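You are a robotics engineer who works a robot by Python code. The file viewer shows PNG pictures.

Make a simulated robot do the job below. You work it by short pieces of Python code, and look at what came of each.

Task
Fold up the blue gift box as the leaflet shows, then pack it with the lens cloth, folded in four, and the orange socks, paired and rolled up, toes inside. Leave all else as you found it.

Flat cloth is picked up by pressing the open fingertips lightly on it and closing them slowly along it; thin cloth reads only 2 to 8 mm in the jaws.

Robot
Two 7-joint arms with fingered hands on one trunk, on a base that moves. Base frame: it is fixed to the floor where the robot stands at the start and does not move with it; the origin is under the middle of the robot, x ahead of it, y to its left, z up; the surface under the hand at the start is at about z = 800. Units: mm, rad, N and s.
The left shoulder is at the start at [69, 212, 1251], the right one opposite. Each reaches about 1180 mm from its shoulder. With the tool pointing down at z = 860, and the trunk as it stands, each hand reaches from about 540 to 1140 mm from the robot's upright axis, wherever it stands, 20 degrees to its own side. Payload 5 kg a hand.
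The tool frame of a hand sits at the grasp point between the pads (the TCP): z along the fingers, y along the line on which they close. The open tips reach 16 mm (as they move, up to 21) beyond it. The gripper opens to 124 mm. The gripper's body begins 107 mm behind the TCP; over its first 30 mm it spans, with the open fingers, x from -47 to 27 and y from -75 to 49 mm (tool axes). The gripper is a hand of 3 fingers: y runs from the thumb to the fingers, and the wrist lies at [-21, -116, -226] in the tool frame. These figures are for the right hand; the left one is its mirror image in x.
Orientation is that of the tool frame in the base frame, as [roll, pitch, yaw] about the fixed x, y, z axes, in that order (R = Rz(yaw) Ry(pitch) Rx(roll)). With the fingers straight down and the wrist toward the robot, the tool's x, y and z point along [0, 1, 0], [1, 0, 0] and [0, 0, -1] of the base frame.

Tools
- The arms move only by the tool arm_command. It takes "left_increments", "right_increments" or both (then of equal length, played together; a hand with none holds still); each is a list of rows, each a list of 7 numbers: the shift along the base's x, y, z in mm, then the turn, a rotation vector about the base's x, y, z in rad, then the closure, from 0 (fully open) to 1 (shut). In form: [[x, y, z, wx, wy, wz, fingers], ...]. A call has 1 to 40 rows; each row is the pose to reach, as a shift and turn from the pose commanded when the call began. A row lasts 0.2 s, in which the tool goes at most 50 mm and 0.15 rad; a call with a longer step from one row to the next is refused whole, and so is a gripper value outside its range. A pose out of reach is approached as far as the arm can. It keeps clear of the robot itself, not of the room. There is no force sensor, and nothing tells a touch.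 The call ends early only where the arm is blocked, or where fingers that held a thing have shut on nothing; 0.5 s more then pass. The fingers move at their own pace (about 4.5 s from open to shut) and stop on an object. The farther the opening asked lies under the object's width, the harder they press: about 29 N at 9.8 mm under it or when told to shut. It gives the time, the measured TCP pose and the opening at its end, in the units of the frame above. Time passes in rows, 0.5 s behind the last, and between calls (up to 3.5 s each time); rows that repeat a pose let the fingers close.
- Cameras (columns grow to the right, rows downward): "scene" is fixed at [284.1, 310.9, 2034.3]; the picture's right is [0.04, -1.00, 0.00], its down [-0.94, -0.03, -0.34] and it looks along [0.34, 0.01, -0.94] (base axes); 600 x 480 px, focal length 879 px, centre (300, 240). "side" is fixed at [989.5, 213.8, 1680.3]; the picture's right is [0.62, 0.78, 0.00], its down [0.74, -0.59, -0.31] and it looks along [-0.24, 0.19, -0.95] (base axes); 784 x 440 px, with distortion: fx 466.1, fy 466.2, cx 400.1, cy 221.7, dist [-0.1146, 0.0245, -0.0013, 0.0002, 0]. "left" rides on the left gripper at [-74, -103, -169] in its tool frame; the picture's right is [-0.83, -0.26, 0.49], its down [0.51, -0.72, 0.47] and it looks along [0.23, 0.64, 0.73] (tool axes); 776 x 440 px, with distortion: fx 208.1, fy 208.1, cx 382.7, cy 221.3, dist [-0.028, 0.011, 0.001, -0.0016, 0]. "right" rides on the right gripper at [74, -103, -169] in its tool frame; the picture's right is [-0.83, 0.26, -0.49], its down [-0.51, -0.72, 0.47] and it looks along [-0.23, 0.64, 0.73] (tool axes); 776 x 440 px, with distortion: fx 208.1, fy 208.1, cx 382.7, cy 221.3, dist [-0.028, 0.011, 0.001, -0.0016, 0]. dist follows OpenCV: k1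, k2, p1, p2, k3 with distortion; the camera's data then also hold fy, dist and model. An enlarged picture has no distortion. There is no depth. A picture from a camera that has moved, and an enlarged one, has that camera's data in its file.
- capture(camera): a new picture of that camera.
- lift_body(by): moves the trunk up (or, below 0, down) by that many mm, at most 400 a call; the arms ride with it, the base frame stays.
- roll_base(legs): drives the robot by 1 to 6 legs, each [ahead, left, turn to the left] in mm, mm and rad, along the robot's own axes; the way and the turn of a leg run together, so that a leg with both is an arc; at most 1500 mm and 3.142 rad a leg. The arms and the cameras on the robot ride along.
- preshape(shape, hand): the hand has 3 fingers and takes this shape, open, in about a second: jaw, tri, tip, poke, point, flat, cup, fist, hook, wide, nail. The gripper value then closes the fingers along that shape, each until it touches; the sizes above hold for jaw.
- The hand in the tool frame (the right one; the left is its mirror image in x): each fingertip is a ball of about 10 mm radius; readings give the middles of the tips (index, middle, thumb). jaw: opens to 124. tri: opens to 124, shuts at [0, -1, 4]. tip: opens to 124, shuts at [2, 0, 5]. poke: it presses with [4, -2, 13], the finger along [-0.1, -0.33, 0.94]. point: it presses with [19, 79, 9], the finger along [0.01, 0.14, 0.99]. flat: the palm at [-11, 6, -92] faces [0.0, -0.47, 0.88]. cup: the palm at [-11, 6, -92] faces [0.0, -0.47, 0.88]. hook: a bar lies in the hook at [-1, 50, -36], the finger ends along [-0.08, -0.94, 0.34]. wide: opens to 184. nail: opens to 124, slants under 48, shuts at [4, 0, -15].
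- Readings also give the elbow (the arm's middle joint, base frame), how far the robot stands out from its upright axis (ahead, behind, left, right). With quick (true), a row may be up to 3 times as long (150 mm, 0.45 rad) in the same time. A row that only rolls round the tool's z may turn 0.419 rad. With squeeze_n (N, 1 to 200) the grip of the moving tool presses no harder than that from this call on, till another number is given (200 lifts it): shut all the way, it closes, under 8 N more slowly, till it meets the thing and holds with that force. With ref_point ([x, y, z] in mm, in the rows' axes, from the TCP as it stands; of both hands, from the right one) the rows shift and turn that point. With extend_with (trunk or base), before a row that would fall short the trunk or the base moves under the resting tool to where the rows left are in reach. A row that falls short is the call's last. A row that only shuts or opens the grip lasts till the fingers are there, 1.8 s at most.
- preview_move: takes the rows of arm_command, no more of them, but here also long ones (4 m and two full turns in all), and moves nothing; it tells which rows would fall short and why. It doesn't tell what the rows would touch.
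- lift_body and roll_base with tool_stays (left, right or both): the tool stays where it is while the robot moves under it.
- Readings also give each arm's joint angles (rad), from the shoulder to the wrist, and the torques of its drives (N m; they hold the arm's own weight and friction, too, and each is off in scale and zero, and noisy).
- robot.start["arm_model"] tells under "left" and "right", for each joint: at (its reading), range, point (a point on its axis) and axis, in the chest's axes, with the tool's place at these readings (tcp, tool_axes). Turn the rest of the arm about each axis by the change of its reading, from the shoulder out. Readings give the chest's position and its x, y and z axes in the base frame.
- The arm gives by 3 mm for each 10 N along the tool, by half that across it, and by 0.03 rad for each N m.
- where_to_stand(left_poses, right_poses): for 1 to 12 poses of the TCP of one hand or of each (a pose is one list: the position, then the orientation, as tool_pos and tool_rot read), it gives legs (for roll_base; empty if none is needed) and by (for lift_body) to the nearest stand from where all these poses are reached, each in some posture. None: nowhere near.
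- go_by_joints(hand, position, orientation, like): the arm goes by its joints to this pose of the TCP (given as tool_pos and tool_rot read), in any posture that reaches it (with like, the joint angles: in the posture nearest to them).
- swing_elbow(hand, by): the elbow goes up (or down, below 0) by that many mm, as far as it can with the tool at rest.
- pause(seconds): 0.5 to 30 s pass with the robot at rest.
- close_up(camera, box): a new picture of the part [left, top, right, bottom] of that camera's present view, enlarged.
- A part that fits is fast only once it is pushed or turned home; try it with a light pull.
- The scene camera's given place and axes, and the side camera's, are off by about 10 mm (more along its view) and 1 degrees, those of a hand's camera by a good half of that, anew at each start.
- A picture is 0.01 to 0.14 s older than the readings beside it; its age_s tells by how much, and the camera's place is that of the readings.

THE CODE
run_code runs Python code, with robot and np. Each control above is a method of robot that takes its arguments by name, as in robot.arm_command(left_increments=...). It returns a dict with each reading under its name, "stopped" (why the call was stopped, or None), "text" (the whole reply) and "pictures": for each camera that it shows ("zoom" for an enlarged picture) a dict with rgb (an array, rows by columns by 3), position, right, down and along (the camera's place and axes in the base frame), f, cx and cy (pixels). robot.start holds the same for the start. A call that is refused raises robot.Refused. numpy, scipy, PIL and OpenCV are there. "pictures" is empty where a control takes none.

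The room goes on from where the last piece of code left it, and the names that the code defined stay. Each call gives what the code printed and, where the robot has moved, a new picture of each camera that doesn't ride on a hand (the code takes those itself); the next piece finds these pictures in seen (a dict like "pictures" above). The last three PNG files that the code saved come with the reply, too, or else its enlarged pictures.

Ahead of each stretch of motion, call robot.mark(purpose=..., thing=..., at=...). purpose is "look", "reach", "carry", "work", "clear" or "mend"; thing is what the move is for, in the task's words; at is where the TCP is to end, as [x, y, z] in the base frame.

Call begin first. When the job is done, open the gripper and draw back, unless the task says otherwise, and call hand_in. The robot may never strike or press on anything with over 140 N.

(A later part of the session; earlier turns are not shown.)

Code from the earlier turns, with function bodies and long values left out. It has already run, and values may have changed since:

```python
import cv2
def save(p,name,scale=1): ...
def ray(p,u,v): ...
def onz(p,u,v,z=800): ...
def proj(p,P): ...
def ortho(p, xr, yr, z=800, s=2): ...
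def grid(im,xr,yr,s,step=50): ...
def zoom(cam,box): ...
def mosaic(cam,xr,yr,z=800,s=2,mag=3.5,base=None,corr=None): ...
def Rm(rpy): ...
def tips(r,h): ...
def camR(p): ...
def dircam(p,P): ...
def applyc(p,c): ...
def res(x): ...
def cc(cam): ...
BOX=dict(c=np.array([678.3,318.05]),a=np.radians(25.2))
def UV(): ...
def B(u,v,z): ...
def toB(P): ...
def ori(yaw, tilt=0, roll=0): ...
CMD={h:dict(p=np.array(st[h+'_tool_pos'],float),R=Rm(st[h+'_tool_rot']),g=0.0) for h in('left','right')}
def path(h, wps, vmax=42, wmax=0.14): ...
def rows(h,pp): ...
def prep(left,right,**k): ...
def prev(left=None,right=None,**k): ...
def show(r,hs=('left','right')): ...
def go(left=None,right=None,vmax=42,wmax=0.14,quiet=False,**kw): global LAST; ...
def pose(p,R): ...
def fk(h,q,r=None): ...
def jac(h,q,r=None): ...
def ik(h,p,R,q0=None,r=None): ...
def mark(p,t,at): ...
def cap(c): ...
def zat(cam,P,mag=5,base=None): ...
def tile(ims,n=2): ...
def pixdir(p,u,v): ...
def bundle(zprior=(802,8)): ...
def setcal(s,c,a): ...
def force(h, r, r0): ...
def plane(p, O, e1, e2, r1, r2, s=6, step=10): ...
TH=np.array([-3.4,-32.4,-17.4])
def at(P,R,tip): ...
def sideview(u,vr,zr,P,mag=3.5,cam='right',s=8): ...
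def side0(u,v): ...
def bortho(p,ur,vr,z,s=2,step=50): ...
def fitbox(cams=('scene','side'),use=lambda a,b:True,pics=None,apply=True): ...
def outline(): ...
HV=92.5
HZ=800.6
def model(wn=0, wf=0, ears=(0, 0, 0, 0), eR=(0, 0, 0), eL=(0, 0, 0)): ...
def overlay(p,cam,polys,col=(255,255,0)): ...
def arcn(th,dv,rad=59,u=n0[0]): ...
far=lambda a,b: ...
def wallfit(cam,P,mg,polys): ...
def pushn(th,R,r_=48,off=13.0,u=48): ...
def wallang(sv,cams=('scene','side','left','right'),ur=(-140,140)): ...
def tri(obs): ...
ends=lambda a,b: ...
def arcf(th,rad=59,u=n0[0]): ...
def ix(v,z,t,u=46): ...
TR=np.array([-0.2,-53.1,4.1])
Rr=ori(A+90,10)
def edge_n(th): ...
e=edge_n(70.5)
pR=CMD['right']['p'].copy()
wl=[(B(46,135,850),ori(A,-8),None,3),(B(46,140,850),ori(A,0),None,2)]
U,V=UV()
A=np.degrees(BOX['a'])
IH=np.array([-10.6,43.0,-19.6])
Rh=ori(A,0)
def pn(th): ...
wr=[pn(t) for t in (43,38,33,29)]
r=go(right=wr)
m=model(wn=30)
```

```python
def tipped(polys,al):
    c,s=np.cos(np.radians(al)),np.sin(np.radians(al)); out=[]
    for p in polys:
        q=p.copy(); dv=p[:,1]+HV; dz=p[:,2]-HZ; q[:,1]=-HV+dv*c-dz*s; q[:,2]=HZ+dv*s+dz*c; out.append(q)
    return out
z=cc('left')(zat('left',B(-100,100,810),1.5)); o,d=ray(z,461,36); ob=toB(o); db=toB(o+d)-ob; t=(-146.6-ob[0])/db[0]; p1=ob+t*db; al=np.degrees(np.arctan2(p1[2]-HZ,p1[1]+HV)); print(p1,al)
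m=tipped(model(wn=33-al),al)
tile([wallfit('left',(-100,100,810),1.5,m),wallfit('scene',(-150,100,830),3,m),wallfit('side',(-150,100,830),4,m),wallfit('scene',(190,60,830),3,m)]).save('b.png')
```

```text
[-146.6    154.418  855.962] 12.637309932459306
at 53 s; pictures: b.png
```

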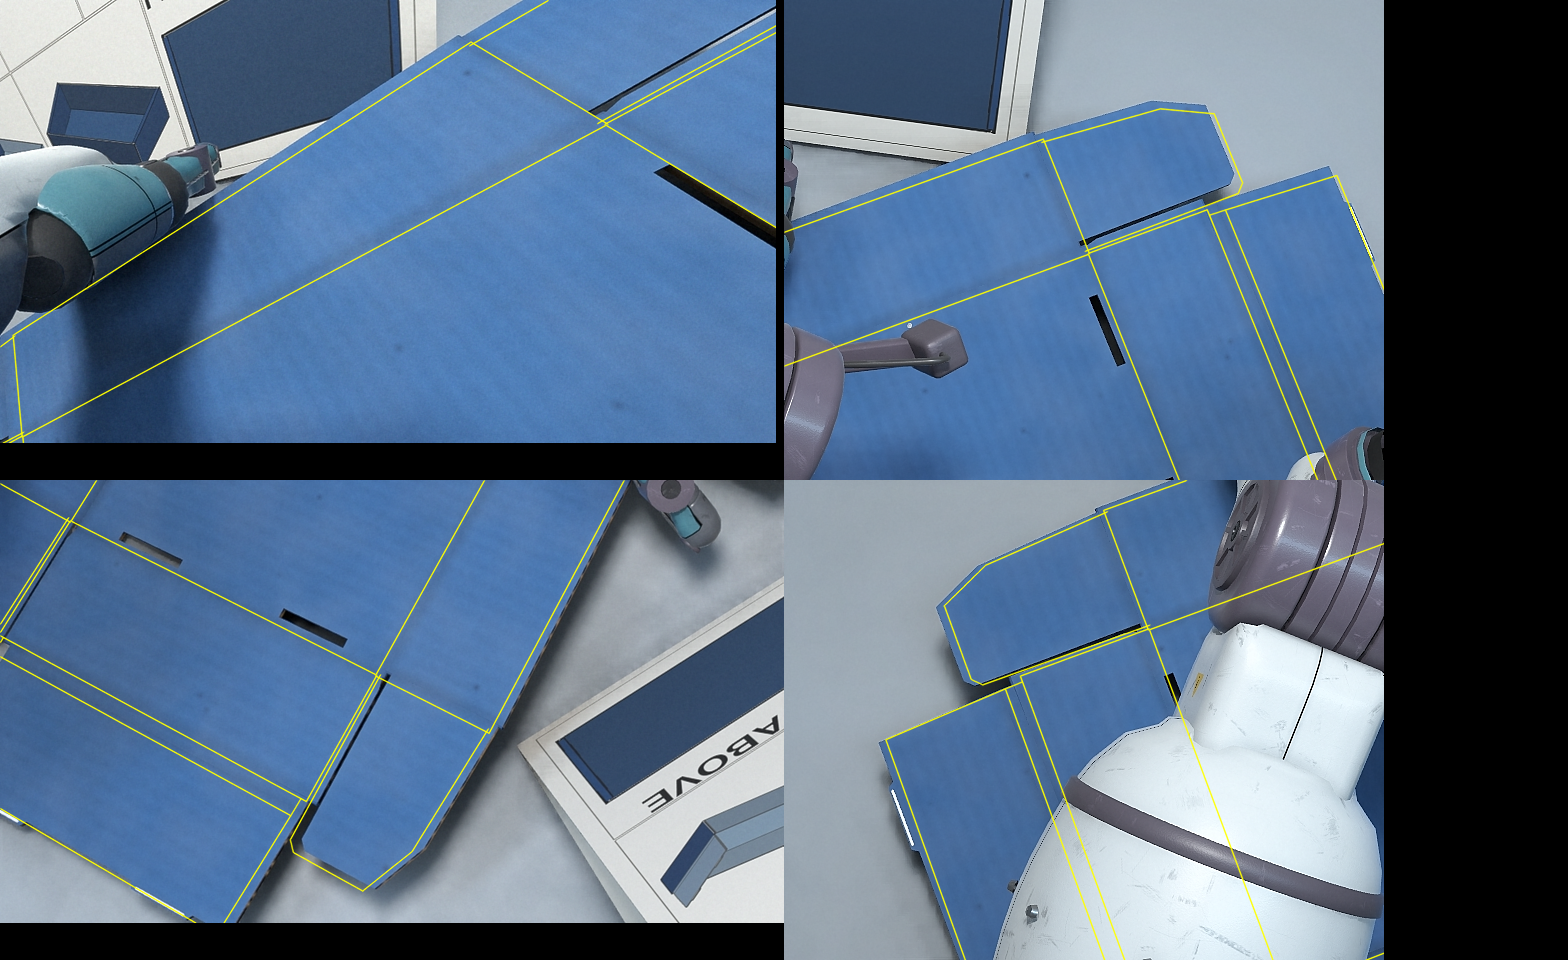

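```python
BOX['c']=BOX['c']+3.5*V[:2]+1.5*U[:2]
pH=B(-55,-40,800.5); RH=ori(A+90,-1.5)
mark('work','blue gift box',pH)
wl=[(at(B(40,168,833),Rh,IH),Rh,None),(at(B(40,134,834),Rh,IH),Rh,None,3)]
def pn2(th,up=0): e=edge_n(th); return (at(B(-121.5,e[0]-3.5,e[1]+11.5+up),Rr,TR),Rr,None)
wr=[(None,None,None,4),pn2(38),pn2(48),pn2(58,3),pn2(66,18),(B(-60,-70,885),ori(A+90,2),None),(B(-55,-41,835),RH,None),(B(-55,-40,820),RH,None),(pH,RH,None,4)]
r=go(left=wl,right=wr)
fitbox(use=ends); fitbox(use=ends); print(wallang(-1),wallang(1),toB(tips(r,'left')))
m=model(wn=70,wf=50)
tile([wallfit('left',(-100,100,810),1.5,m),wallfit('scene',(-150,0,830),2.5,m),wallfit('side',(0,100,830),3,m),cap('right')]).save('b.png')
```

```text
t 57.0
left [747.2, 404.4, 813.0] err [-1.1 -0.7 -1.4] [-0.003  0.008 -0.001] w 40.0 tips [[-12.0, 42.2, -20.6], [14.9, 46.4, -13.0], [-61.7, 59.9, -50.9]] 
   q [0.831, 0.737, -0.318, 1.803, 0.382, -1.433, 0.785] tau [31.65, 21.12, 13.62, 14.4, -2.15, 2.21, 0.22]
right [670.8, 257.4, 815.5] err [-0.5  1.9 15. ] [ 0.027 -0.001  0.002] w 84.7 tips [[8.6, 52.6, 4.9], [-14.2, 51.2, 5.4], [-0.9, -53.7, 3.2]] 
   q [1.623, 0.093, -1.41, 1.232, 1.676, -1.147, -1.002] tau [26.78, -1.11, 0.71, 0.74, -2.57, -0.9, -0.18]
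76 pts; du,dv [  0.332 -11.818] da deg 1.681347454829088 grow 0.4749323940676396 mad 0.3994473274673891
108 pts; du,dv [-0.391  1.162] da deg -0.21837598053243384 grow 0.274109251687574 mad 0.40315216812488897
{'scene': (54.0, 9.4), 'side': (122.0, -10.6), 'left': (174.0, -14.4), 'right': (54.0, 13.7)} {'scene': (152.5, -11.9), 'side': (36.5, -6.7), 'left': (174.5, -10.8), 'right': (103.0, -10.4)} [[ 34.75  143.633 833.237]
 [ 61.529 148.49  825.601]
 [-15.415 160.249 863.383]]
at 57 s; pictures: scene, side, b.png
```

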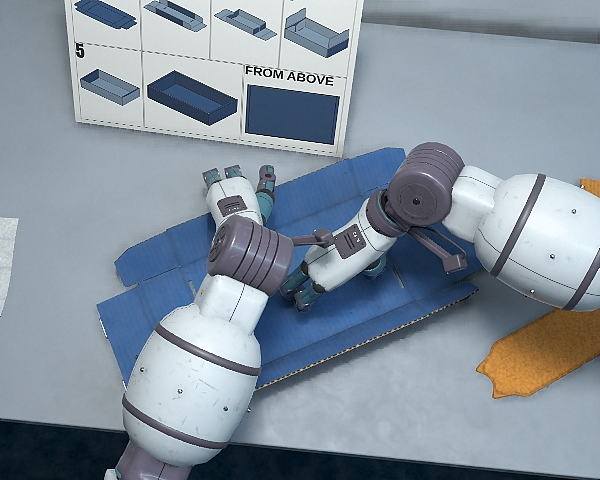

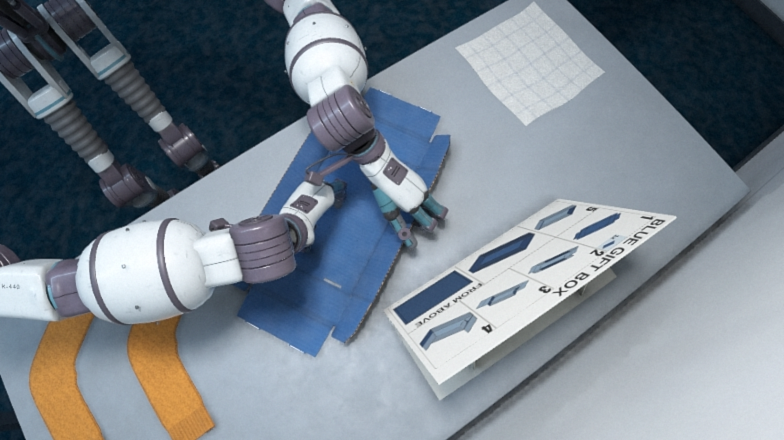

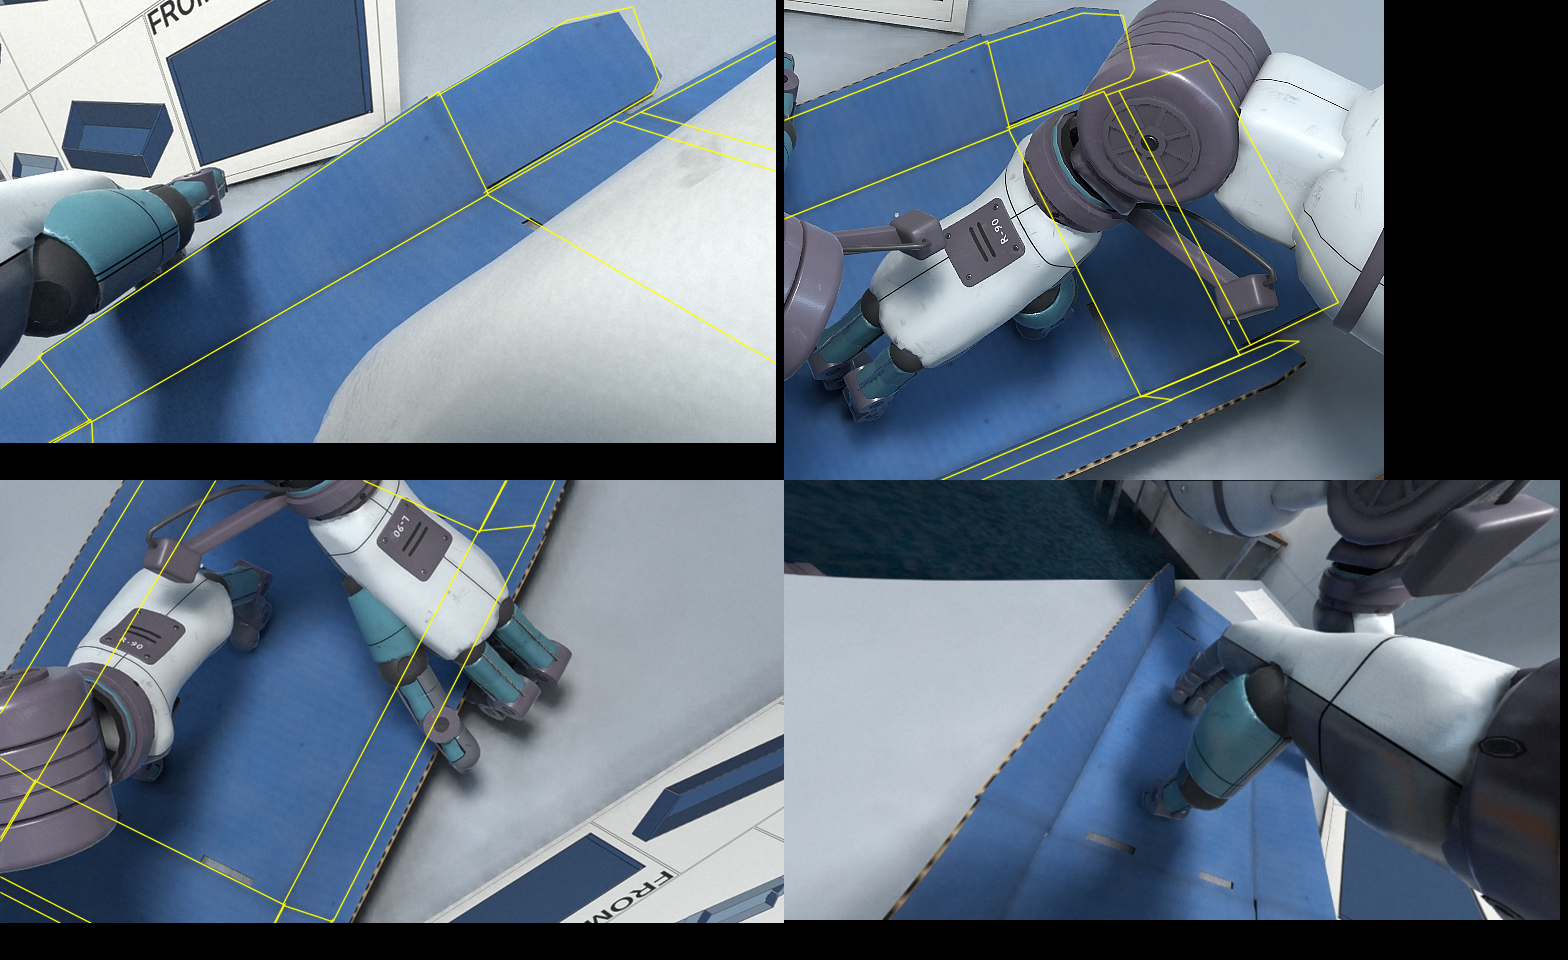

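```python
U,V=UV(); A=np.degrees(BOX['a'])
def pushf(th,u,tl,r_=50,off=12.5):
    t=np.radians(th); R=ori(A,tl); return (at(B(u,HV+r_*np.cos(t)+off*np.sin(t),HZ+r_*np.sin(t)-off*np.cos(t)),R,IH),R,None)
w=[pushf(t,np.interp(t,[50,110],[38,50]),np.interp(t,[50,130],[0,-10])) for t in np.linspace(54,158,12)]
mark('work','blue gift box',w[-1][0])
prev(left=w)
r=go(left=w); print(toB(tips(r,'left'))); fitbox(use=ends); print(wallang(1))
m=model(wn=54,wf=152)
tile([wallfit('left',(-100,60,810),1.5,m),wallfit('scene',(-150,0,830),2.5,m),wallfit('side',(0,60,830),2.5,m),cap('right')]).save('b.png')
```

```text
12 rows: every row is in reach
left fingertips at the last pose, as now bent (base frame): [[701.0, 383.0, 831.0], [692.0, 409.0, 823.0], [742.0, 347.0, 859.0]]
t 59.9
left [660.6, 377.7, 832.6] err [ 6.1  3.1 13.5] [ 0.019 -0.035 -0.001] w 39.7 tips [[-10.7, 40.8, -19.6], [14.7, 54.1, -12.8], [-61.7, 59.9, -50.9]] 
   q [0.737, 0.775, -0.25, 1.995, 0.48, -1.635, 0.855] tau [6.72, 11.88, -1.65, 7.27, 4.04, -3.54, -0.17]
[[ 50.038  54.95  846.526]
 [ 75.444  67.241 838.054]
 [ -1.04   78.031 874.878]]
116 pts; du,dv [ 0.053 -0.657] da deg 0.2535832956873969 grow 0.07439781242873274 mad 0.34320789475971786
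{'scene': (142.5, -4.6), 'side': (137.0, -13.5), 'left': (141.0, -1.1), 'right': (141.5, -2.7)}
at 60 s; pictures: scene, side, b.png
```

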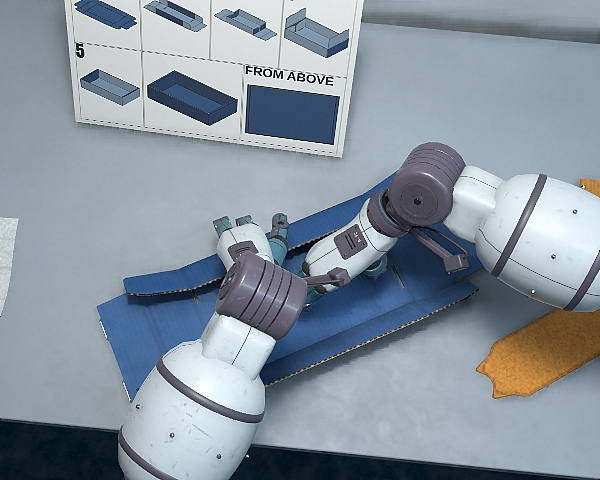

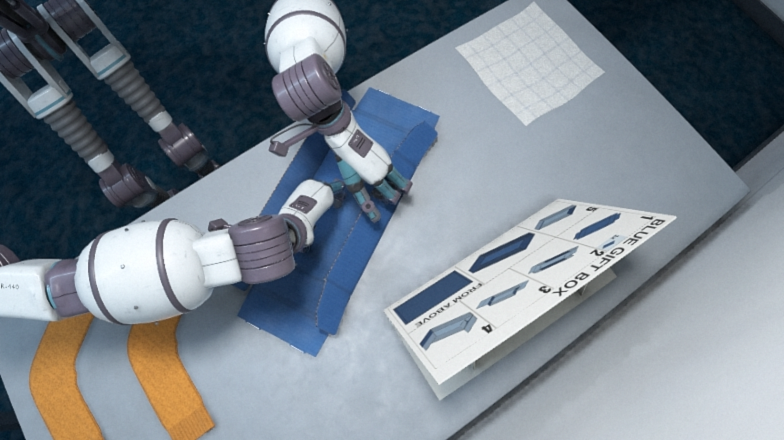

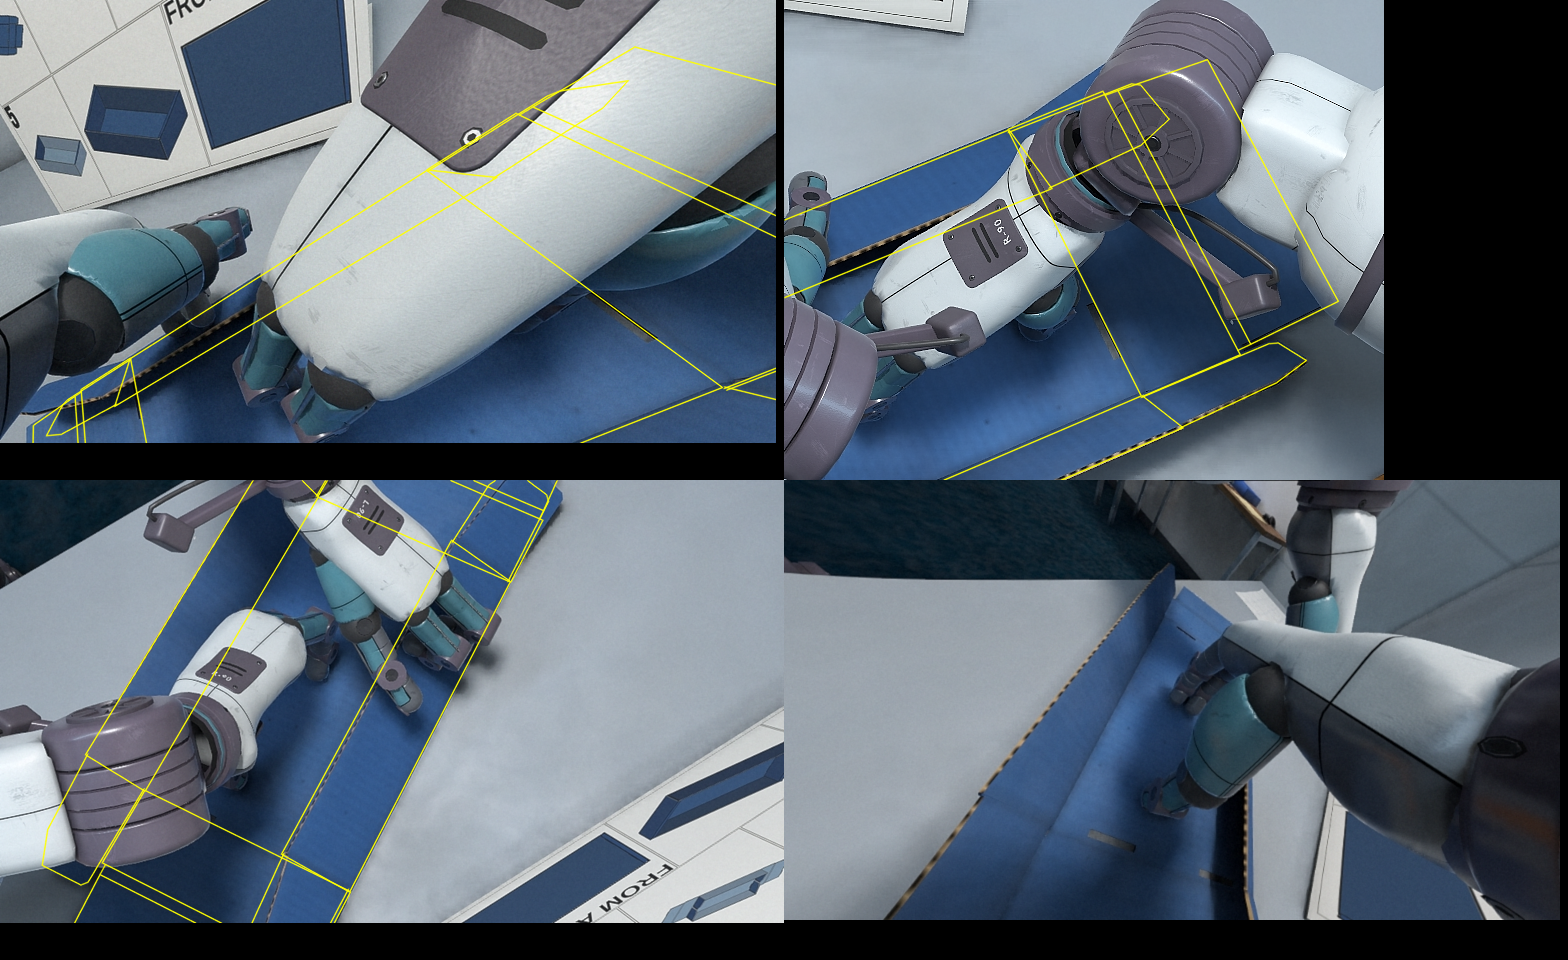

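```python
U,V=UV(); A=np.degrees(BOX['a'])
w=[pushf(147,50,-10)+(2,),(None,None,None,12)]+[pushf(t,50,np.interp(t,[50,130],[0,-10])) for t in (135,120,105,90,76,62)]
mark('work','blue gift box',w[-1][0])
r=go(left=w); print(wallang(1),wallang(-1))
```

```text
t 65.1
left [724.7, 408.1, 819.6] err [ 0.3 -0.  -0.8] [-0.004 -0.003  0.001] w 40.0 tips [[-10.9, 42.1, -19.7], [13.9, 46.2, -12.1], [-61.7, 59.9, -50.9]] 
   q [0.794, 0.754, -0.286, 1.855, 0.394, -1.478, 0.817] tau [27.17, 20.66, 11.68, 10.62, -1.86, 1.18, 0.1]
{'scene': (79.0, -2.2), 'side': (80.0, 2.8), 'left': (12.5, 7.3), 'right': (48.0, -6.1)} {'scene': (51.0, -0.4), 'side': (131.5, -10.6), 'left': (172.5, -13.7), 'right': (52.0, -0.6)}
at 65 s; pictures: scene, side
```

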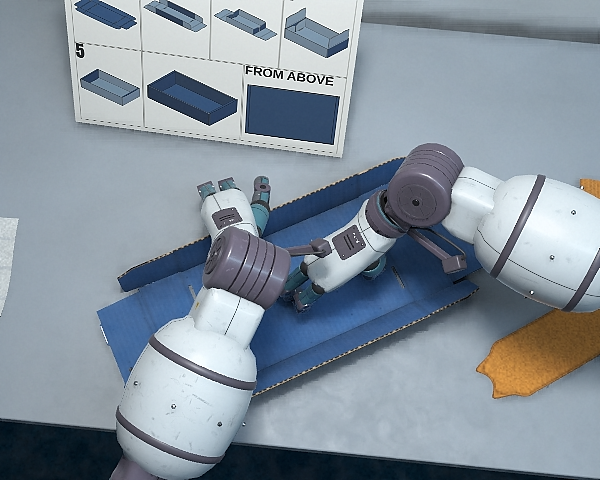

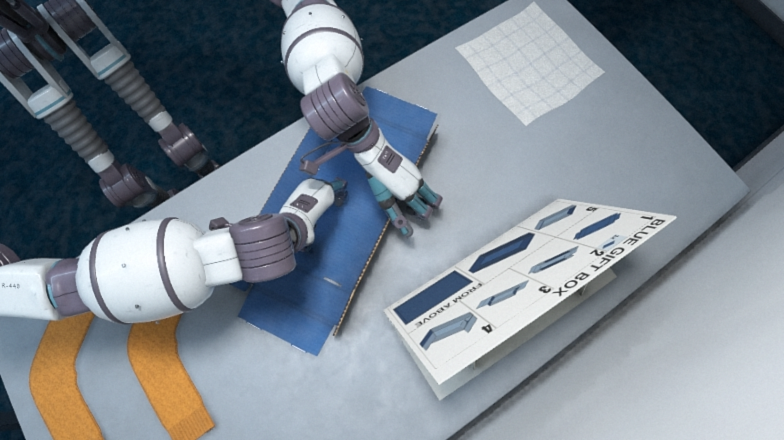

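```python
fitbox(use=ends); print(wallang(1),wallang(-1))
m=model(wn=53,wf=79)
tile([wallfit('scene',(190,30,820),3,m),wallfit('scene',(-150,-20,830),2.5,m),wallfit('side',(-150,30,830),3,m),wallfit('right',(-100,-90,830),1.5,m)]).save('b.png')
```

```text
102 pts; du,dv [ 0.953 -3.012] da deg 0.9455642796551884 grow 0.105623864222594 mad 0.4459559396703831
{'scene': (77.0, 3.3), 'side': (78.5, 4.5), 'left': (75.0, 10.4), 'right': (51.0, -5.4)} {'scene': (54.0, 10.1), 'side': (132.5, -10.4), 'left': (157.5, -13.5), 'right': (54.5, 17.1)}
at 65 s; pictures: b.png
```

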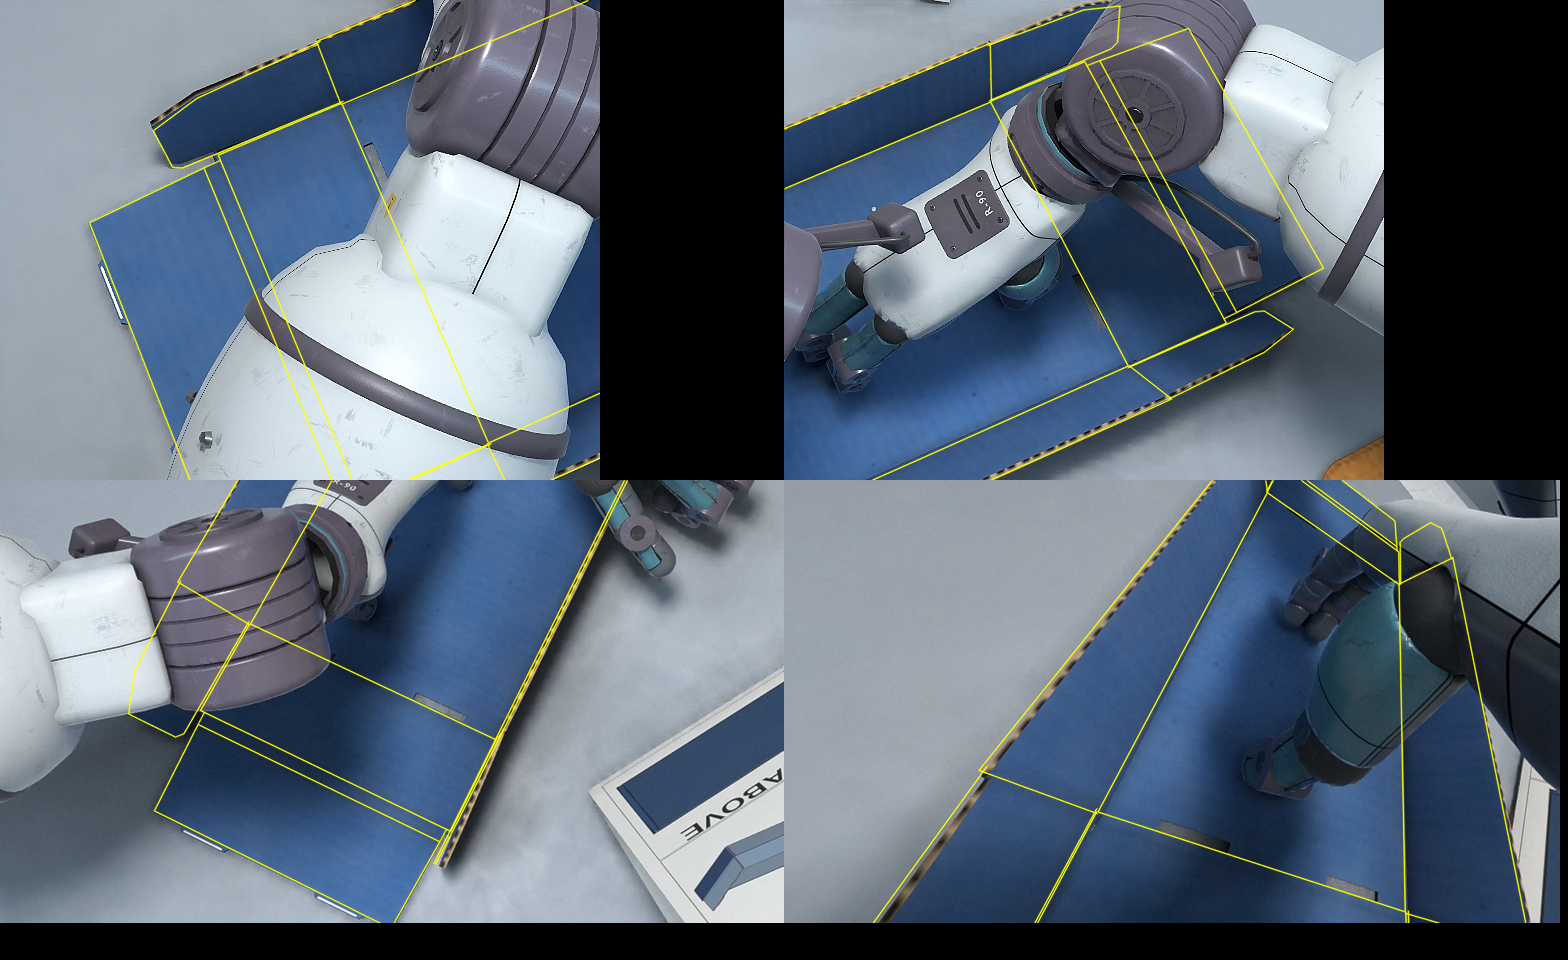

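```python
U,V=UV(); A=np.degrees(BOX['a']); R0=ori(A,0); RH=ori(A+90,-1.5)
pr=CMD['right']['p'].copy(); pr[2]=821; pH=B(-68,-3,801)
mark('mend','blue gift box',at(B(48,-150,836),R0,TH))
pl=toB(CMD['left']['p'])
r=go(left=[(B(pl[0],pl[1]+10,850),R0,None,2),(B(pl[0],pl[1]-10,888),R0,None,2),(B(50,0,892),R0,None,4)],right=[(pr,None,None,2),(B(-68,-3,821),RH,None,2),(pH,None,None,4)],quiet=True)
r=robot.preshape(shape='nail',hand='left'); CMD['left']['g']=0.0
r=go(left=[(B(50,-20,892),R0,0.65,2),(at(B(50,-148,890),R0,TH),R0,None,14),(at(B(50,-150,870),R0,TH),R0,None,2)])
fitbox(use=ends); print(wallang(1),wallang(-1),toB(tips(r,'right')))
```

```text
t 72.4
left [543.3, 312.3, 852.0] err [ 0.3  0.1 -0.6] [ 0.006 -0.003  0.002] w 43.8 tips [[-4.3, 32.1, -14.9], [12.7, -4.0, -57.0], [-2.6, -32.0, -16.7]] 
   q [0.504, 0.806, -0.255, 2.382, 0.272, -1.724, 1.066] tau [15.39, 19.58, 9.45, 9.68, -2.12, 0.68, 0.03]
133 pts; du,dv [0.053 0.186] da deg 0.00210023281614093 grow -0.003940903126878827 mad 0.4442658280381723
{'scene': (77.5, 12.1), 'side': (78.5, 16.5), 'left': (47.5, -14.3), 'right': (39.5, 0.5)} {'scene': (54.0, 4.2), 'side': (174.5, -11.9), 'left': (55.5, 22.8), 'right': (52.5, 6.3)} [[ -14.984  -11.371  811.234]
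 [ -13.782   11.732  810.587]
 [-121.049   -3.5    811.985]]
at 72 s; pictures: scene, side
```

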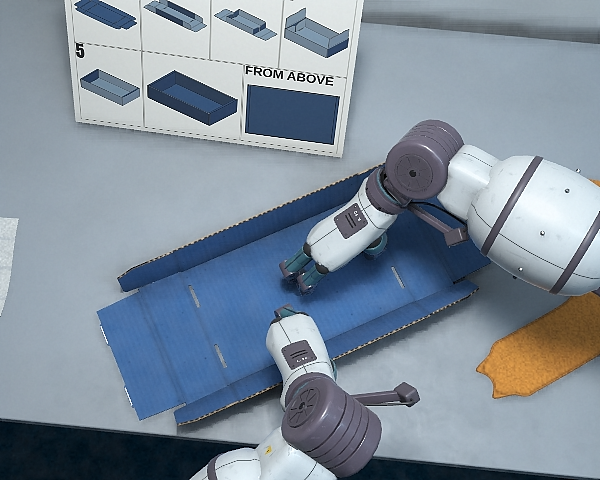

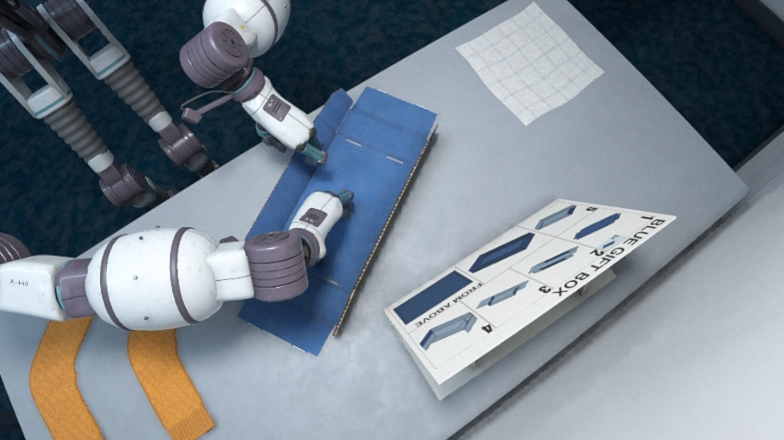

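```python
w=[(at(B(50,-149,838),R0,TH),R0,None)]+[pushn(t,R0,u=50) for t in np.linspace(56,150,10)]+[(None,None,None,20)]+[pushn(t,R0,u=50) for t in (135,120,105,90,78,68)]
mark('work','blue gift box',w[-1][0])
r=go(left=w); fitbox(use=ends); print(wallang(1),wallang(-1))
```

```text
t 80.9
left [567.7, 324.9, 822.2] err [-0.1  0.3 -0.6] [ 0.005 -0.001  0.002] w 43.2 tips [[-4.3, 32.1, -14.9], [12.7, -4.0, -57.0], [-2.9, -32.0, -15.9]] 
   q [0.506, 0.799, -0.272, 2.293, 0.255, -1.639, 1.049] tau [16.59, 19.57, 9.48, 10.08, -2.05, 0.69, 0.14]
119 pts; du,dv [1.439 5.016] da deg -1.3449848712505643 grow 0.08717741348148815 mad 0.6522572885653988
{'scene': (77.0, 12.1), 'side': (78.5, 17.2), 'left': (67.5, -14.5), 'right': (40.5, 0.4)} {'scene': (74.5, 14.1), 'side': (72.0, -8.7), 'left': (76.5, 27.8), 'right': (74.0, 24.5)}
at 81 s; pictures: scene, side
```

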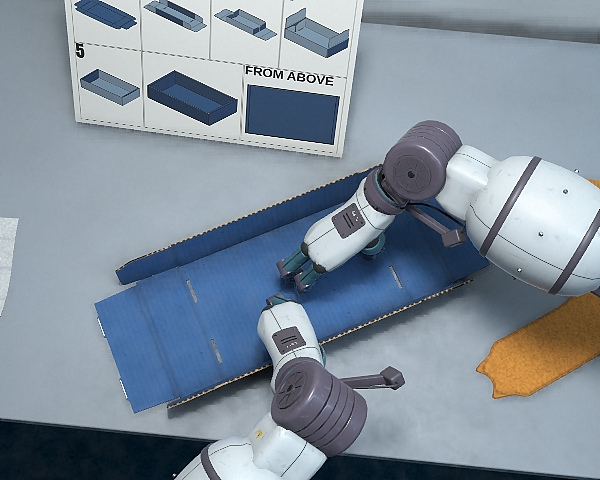

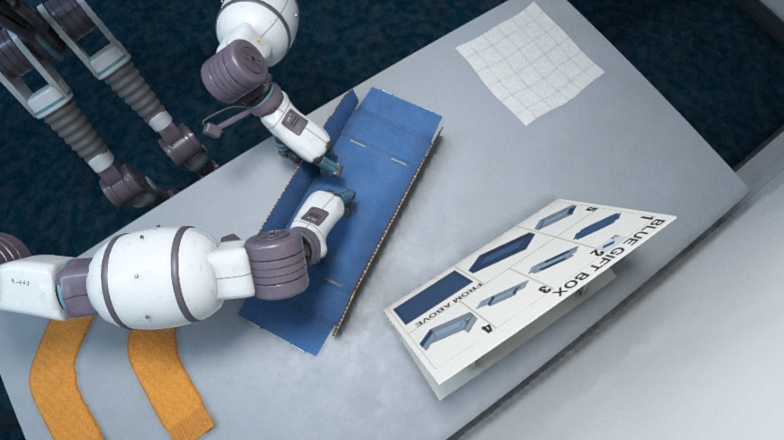

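```python
U,V=UV(); A=np.degrees(BOX['a'])
WN,WF=75,77.5
FM=np.array([3.6,71.2,4.4])   # middle between the two fingertips, open jaw, left hand
def earpt(su,sv,w,a,r_=60,s=24):
    t=np.radians(w); a=np.radians(a); d=np.array([0,sv*np.cos(t),np.sin(t)]); n=np.array([0,-sv*np.sin(t),np.cos(t)]); e=np.array([su*1.,0,0])
    k=e*np.cos(a)+n*np.sin(a); m_=e*np.sin(a)-n*np.cos(a)
    return np.array([su*145,sv*HV,HZ])+k*r_+d*s+m_*(11.3+12.2*abs(m_[1]))
RE=ori(A-90,0)
def earw(su,sv,w,angs,R,F): return [(at(B(*earpt(su,sv,w,a)),R,F),R,None) for a in angs]
p0=earpt(1,-1,WN,0)+[0,-17,10]; print(p0,earpt(1,-1,WN,90),earpt(1,-1,WN,135))
mark('reach','blue gift box',at(B(*p0),RE,FM))
pl=toB(CMD['left']['p'])
r=go(left=[(B(pl[0]+3,pl[1]-10,850),None,None),(B(pl[0]+15,pl[1]-8,888),None,None),(at(B(p0[0],p0[1],888),RE,FM),RE,0.0,12)],quiet=True)
r=robot.preshape(shape='jaw',hand='left'); CMD['left']['g']=0.0; show(r,['left'])
w=[(at(B(*p0),RE,FM),RE,None,2)]+earw(1,-1,WN,np.arange(0,136,15),RE,FM)
mark('work','blue gift box',w[-1][0])
r=go(left=w); print(wallang(1),wallang(-1))
m=model(wn=WN,wf=WF,ears=(0,135,0,0))
tile([wallfit('scene',(150,-30,820),3,m),wallfit('side',(150,-30,830),4,m),wallfit('left',(130,-60,830),1.5,m),wallfit('right',(130,-60,830),3,m)]).save('b.png')
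```

```text
[ 205.    -138.009  827.808] [156.3   -40.756 839.311] [116.456 -44.321 838.356]
left [430.7, 510.1, 892.0] err [ 0.3 -0.2 -0.4] [-0.005 -0.001 -0.002] w 113.4 tips [[-7.5, 72.3, 4.1], [15.9, 63.3, 4.8], [-0.1, -71.5, 2.2]] 
   q [-0.234, 1.087, 0.696, 2.026, 1.775, -1.34, -1.042] tau [6.85, 26.61, 13.87, 5.02, 0.36, 0.54, 0.05]
t 88.0
left [553.3, 469.2, 842.9] err [ 0.4 -0.9  0.1] [ 0.001  0.    -0.002] w 116.6 tips [[-7.4, 69.7, 3.9], [16.6, 71.9, 5.3], [-0.1, -71.5, 2.2]] 
   q [0.368, 1.276, -0.059, 1.836, 1.782, -1.114, -1.005] tau [16.57, 34.96, 14.43, 3.93, 0.35, 0.49, 0.06]
{'scene': (77.0, 12.3), 'side': (78.5, 17.6), 'left': (15.0, -8.4), 'right': (40.0, 0.6)} {'scene': (76.5, 25.9), 'side': (74.0, -5.8), 'left': (74.0, 22.1), 'right': (76.0, 37.1)}
at 92 s; pictures: scene, side, b.png
```

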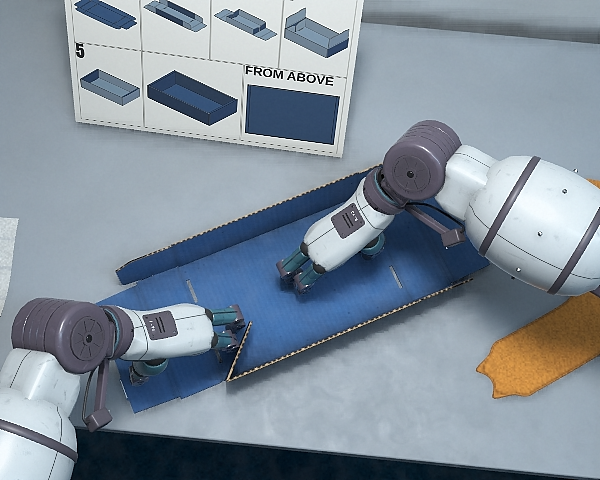

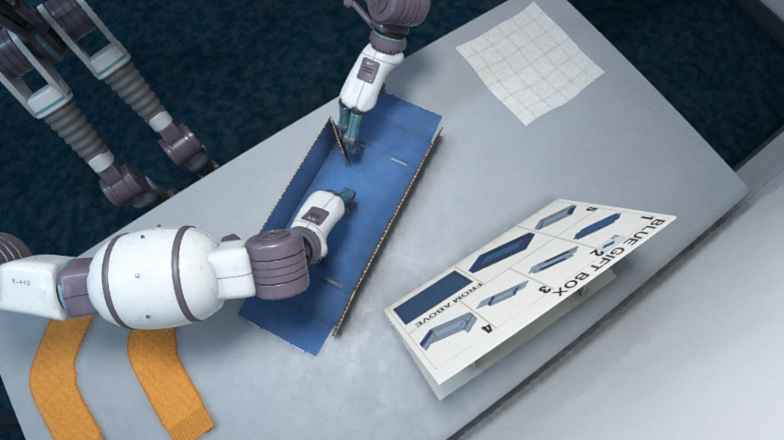

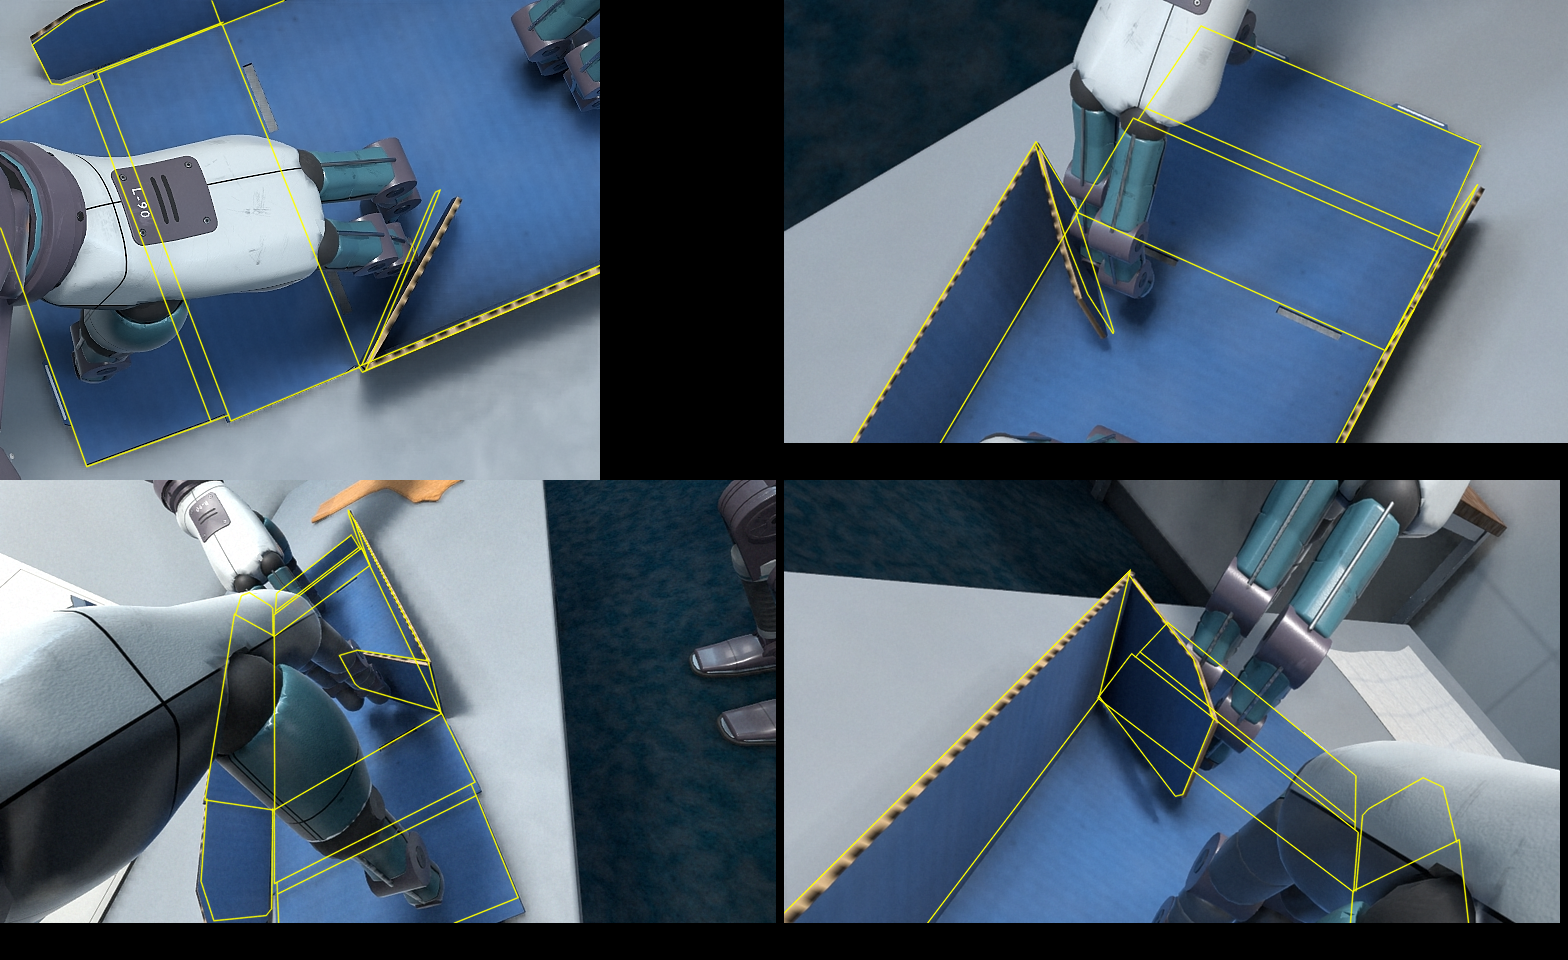

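```python
p1=earpt(1,1,WF,0)+[0,17,6]
w=earw(1,-1,WN,(144,152),RE,FM)+[(None,None,None)]+earw(1,-1,WN,(130,108,86,64),RE,FM)
w+=[(at(B(222,10,840),RE,FM),RE,None),(at(B(252,70,836),RE,FM),RE,None),(at(B(250,125,832),RE,FM),RE,None),(at(B(*p1),RE,FM),RE,None)]
mark('work','blue gift box',w[-1][0])
r=go(left=w)
def earang(su,sv,w,cams=('scene','side','left','right')):
    out={}
    for cam in cams:
        p=cc(cam)(cap(cam)); im=p['rgb'].astype(np.float32); tan=np.clip(im[...,0]-im[...,2],-15,60); sc=[]; an=np.arange(-10,170,1.)
        for a in an:
            e=[0,0,0,0]; i=(0 if sv<0 else 2)+(0 if su<0 else 1); e[i]=a
            pl=model(wn=w,wf=w,ears=e)[[2,3,5,6][i]]
            P=np.array([B(*(pl[5]+(pl[4]-pl[5])*t)) for t in np.linspace(.2,1,25)]); uv=proj(p,P).astype(np.float32)
            sc.append(cv2.remap(tan,uv[:,0][None],uv[:,1][None],cv2.INTER_LINEAR,borderValue=-15).mean())
        k=np.argmax(sc); out[cam]=(float(an[k]),round(float(sc[k]),1))
    return out
print(wallang(1),wallang(-1),earang(1,-1,75))
```

```text
t 95.5
left [679.3, 627.2, 829.8] err [-0.3 -0.3  0.4] [-0.003  0.003 -0.003] w 116.9 tips [[-7.4, 69.7, 3.9], [16.6, 71.9, 5.3], [-0.1, -71.5, 2.2]] 
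   q [0.983, 1.025, -0.291, 1.141, 1.656, -1.494, -1.361] tau [27.47, 33.26, 12.61, 7.49, 0.53, 0.23, 0.03]
{'scene': (77.0, 12.0), 'side': (78.5, 17.2), 'left': (81.5, 9.9), 'right': (40.0, 0.7)} {'scene': (75.5, 25.2), 'side': (73.0, -7.5), 'left': (55.0, -11.2), 'right': (75.0, 36.0)} {'scene': (81.0, 21.5), 'side': (79.0, -8.4), 'left': (85.0, -0.8), 'right': (77.0, -4.7)}
at 99 s; pictures: scene, side
```

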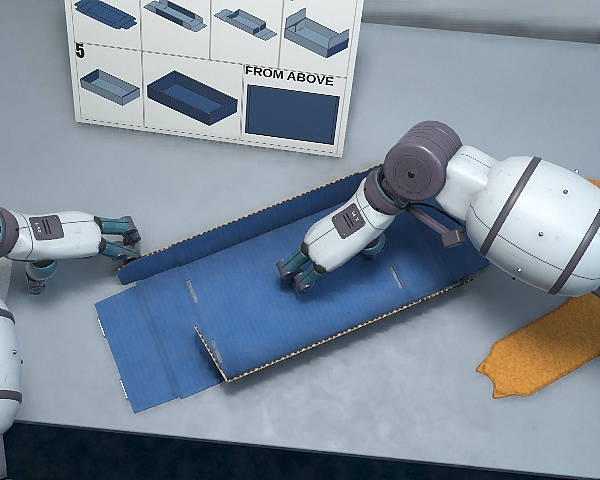

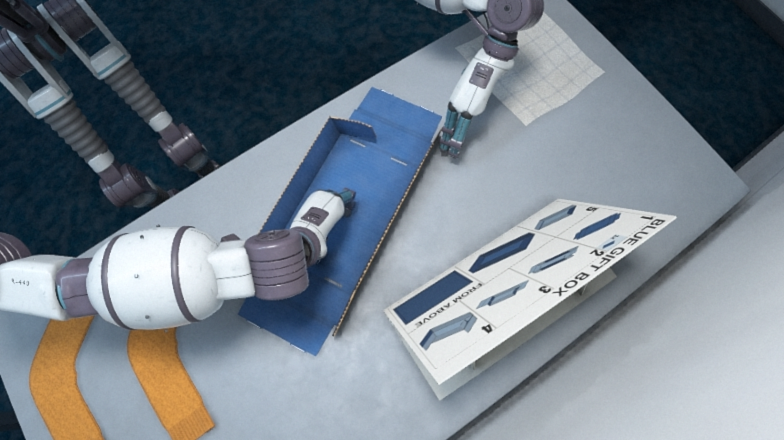

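```python
w=earw(1,1,WF,list(np.arange(0,136,15))+[144,152],RE,FM)+[(None,None,None)]+earw(1,1,WF,(130,108,86,68),RE,FM)
mark('work','blue gift box',w[-1][0])
r=go(left=w,quiet=True); print(wallang(1),wallang(-1),earang(1,1,77))
pe=toB(CMD['left']['p'])
RHL=ori(A-90,-1.5)
mark('reach','blue gift box',B(66,-3,802))
r=go(left=[(B(pe[0],pe[1]-8,870),None,0.1),(B(pe[0]-25,25,905),None,0.2),(B(150,5,905),RHL,0.3,2),(B(85,-3,895),None,None,2)])
print(toB(tips(r,'left')))
```

```text
{'scene': (71.5, 8.3), 'side': (73.0, 16.4), 'left': (43.0, -13.3), 'right': (51.0, -5.4)} {'scene': (75.5, 25.0), 'side': (73.0, -7.4), 'left': (69.0, 6.2), 'right': (75.0, 32.6)} {'scene': (76.0, 1.4), 'side': (72.0, -13.9), 'left': (66.0, -13.9), 'right': (169.0, -8.8)}
t 109.0
left [638.0, 395.5, 893.8] err [ 0.8 -0.8 -1.2] [-0.    -0.003  0.   ] w 85.8 tips [[-8.6, 52.0, 4.6], [15.5, 53.7, 5.3], [-0.4, -53.9, 3.0]] 
   q [0.853, 1.073, -0.321, 1.796, 1.576, -1.325, -0.78] tau [24.25, 28.21, 14.44, 6.63, 0.06, 0.93, 0.0]
[[ 32.088 -11.18  887.897]
 [ 30.415  12.923 887.228]
 [137.92   -3.035 892.125]]
at 109 s; pictures: scene, side
```

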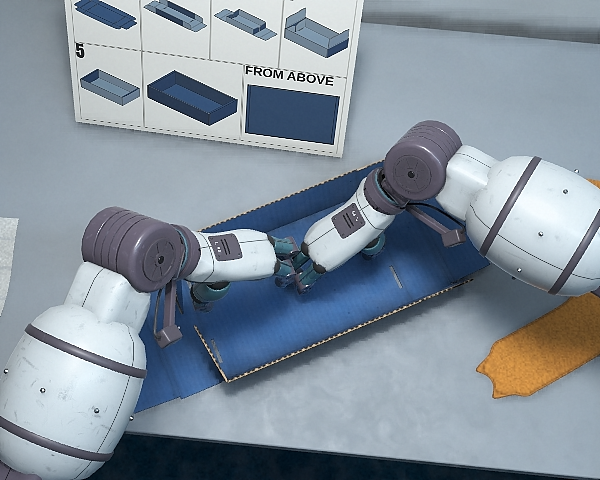

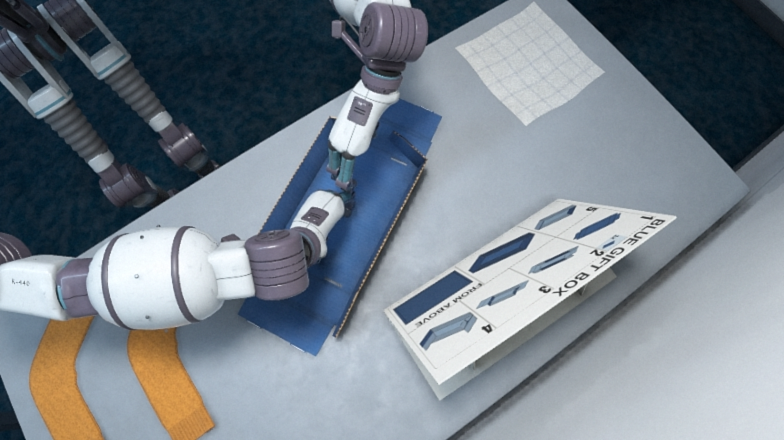

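```python
fitbox(use=ends); U,V=UV(); A=np.degrees(BOX['a']); WF=72
FR=np.array([-3.7,71.5,4.3]); RER=ori(A+50,0); RHL=ori(A-90,-1.5)
def earpt(su,sv,w,a,R,r_=63,s=18):
    t=np.radians(w); a=np.radians(a); d=np.array([0,sv*np.cos(t),np.sin(t)]); n=np.array([0,-sv*np.sin(t),np.cos(t)]); e=np.array([su*1.,0,0])
    k=e*np.cos(a)+n*np.sin(a); m_=e*np.sin(a)-n*np.cos(a); U,V=UV(); x=np.array([R[:,0]@U,R[:,0]@V,0])
    P=np.array([su*145,sv*HV,HZ])+k*r_+d*s+m_*(11.3+12.2*abs(m_@x)); P[2]=max(P[2],823); return P
def earw(su,sv,w,angs,R,F): return [(at(B(*earpt(su,sv,w,a,R)),R,F),R,None) for a in angs]
p0=earpt(-1,-1,WN,0,RER)+[0,-19,6]; print(p0)
wr=[(B(-68,-3,825),None,None,2),(B(-66,-3,880),ori(A+90),0.2),(B(-100,-20,900),None,0.1),(at(B(p0[0],p0[1],888),RER,FR),RER,0.0,7),(at(B(*p0),RER,FR),RER,None,3)]
wl=[(None,None,None,6),(B(60,-3,870),RHL,None,2),(B(60,-3,822),None,None,2),(B(60,-3,805),None,None,4)]
prev(left=wl,right=wr+earw(-1,-1,WN,(0,90,150),RER,FR)+earw(-1,1,WF,(0,90,150),RER,FR))
mark('reach','blue gift box',wr[-1][0])
r=go(left=wl,right=wr); fitbox(use=ends); print(wallang(1),wallang(-1))
```

```text
93 pts; du,dv [-1.558 -0.121] da deg 0.039194204394956196 grow -0.8686588607417677 mad 0.4057316248127941
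[-208.    -135.793  829.   ]
32 rows: every row is in reach
left fingertips at the last pose, as now bent (base frame): [[664.0, 321.0, 798.0], [685.0, 330.0, 798.0], [626.0, 421.0, 803.0]]
right fingertips at the last pose, as now bent (base frame): [[753.0, 239.0, 832.0], [775.0, 233.0, 831.0], [733.0, 134.0, 833.0]]
t 113.4
left [651.6, 371.8, 817.6] err [ 3.2 -0.4 12.6] [-0.017 -0.024  0.002] w 84.4 tips [[-9.2, 53.9, 4.8], [14.6, 52.7, 4.1], [-0.4, -53.9, 3.0]] 
   q [0.81, 0.988, -0.372, 1.733, 1.501, -1.234, -0.841] tau [8.36, 20.92, 0.63, 0.17, -2.93, -1.14, -0.3]
right [621.3, 4.5, 834.2] err [ 0.6 -0.4  0.9] [-0.002  0.     0.003] w 116.9 tips [[8.7, 66.3, 5.1], [-16.3, 72.3, 5.0], [-0.2, -71.9, 2.3]] 
   q [1.553, 0.73, -1.403, 1.918, 1.306, -0.911, -0.192] tau [36.13, 2.2, 17.04, 7.26, 0.43, 0.99, 0.11]
96 pts; du,dv [ 0.635 -0.254] da deg 0.18204100100604337 grow 0.06734154317002508 mad 0.23455573555136566
{'scene': (71.0, 6.1), 'side': (72.5, 15.5), 'left': (23.0, -10.5), 'right': (174.5, -13.8)} {'scene': (76.0, 23.3), 'side': (73.0, -8.3), 'left': (72.5, 40.2), 'right': (76.0, 6.6)}
at 116 s; pictures: scene, side
```

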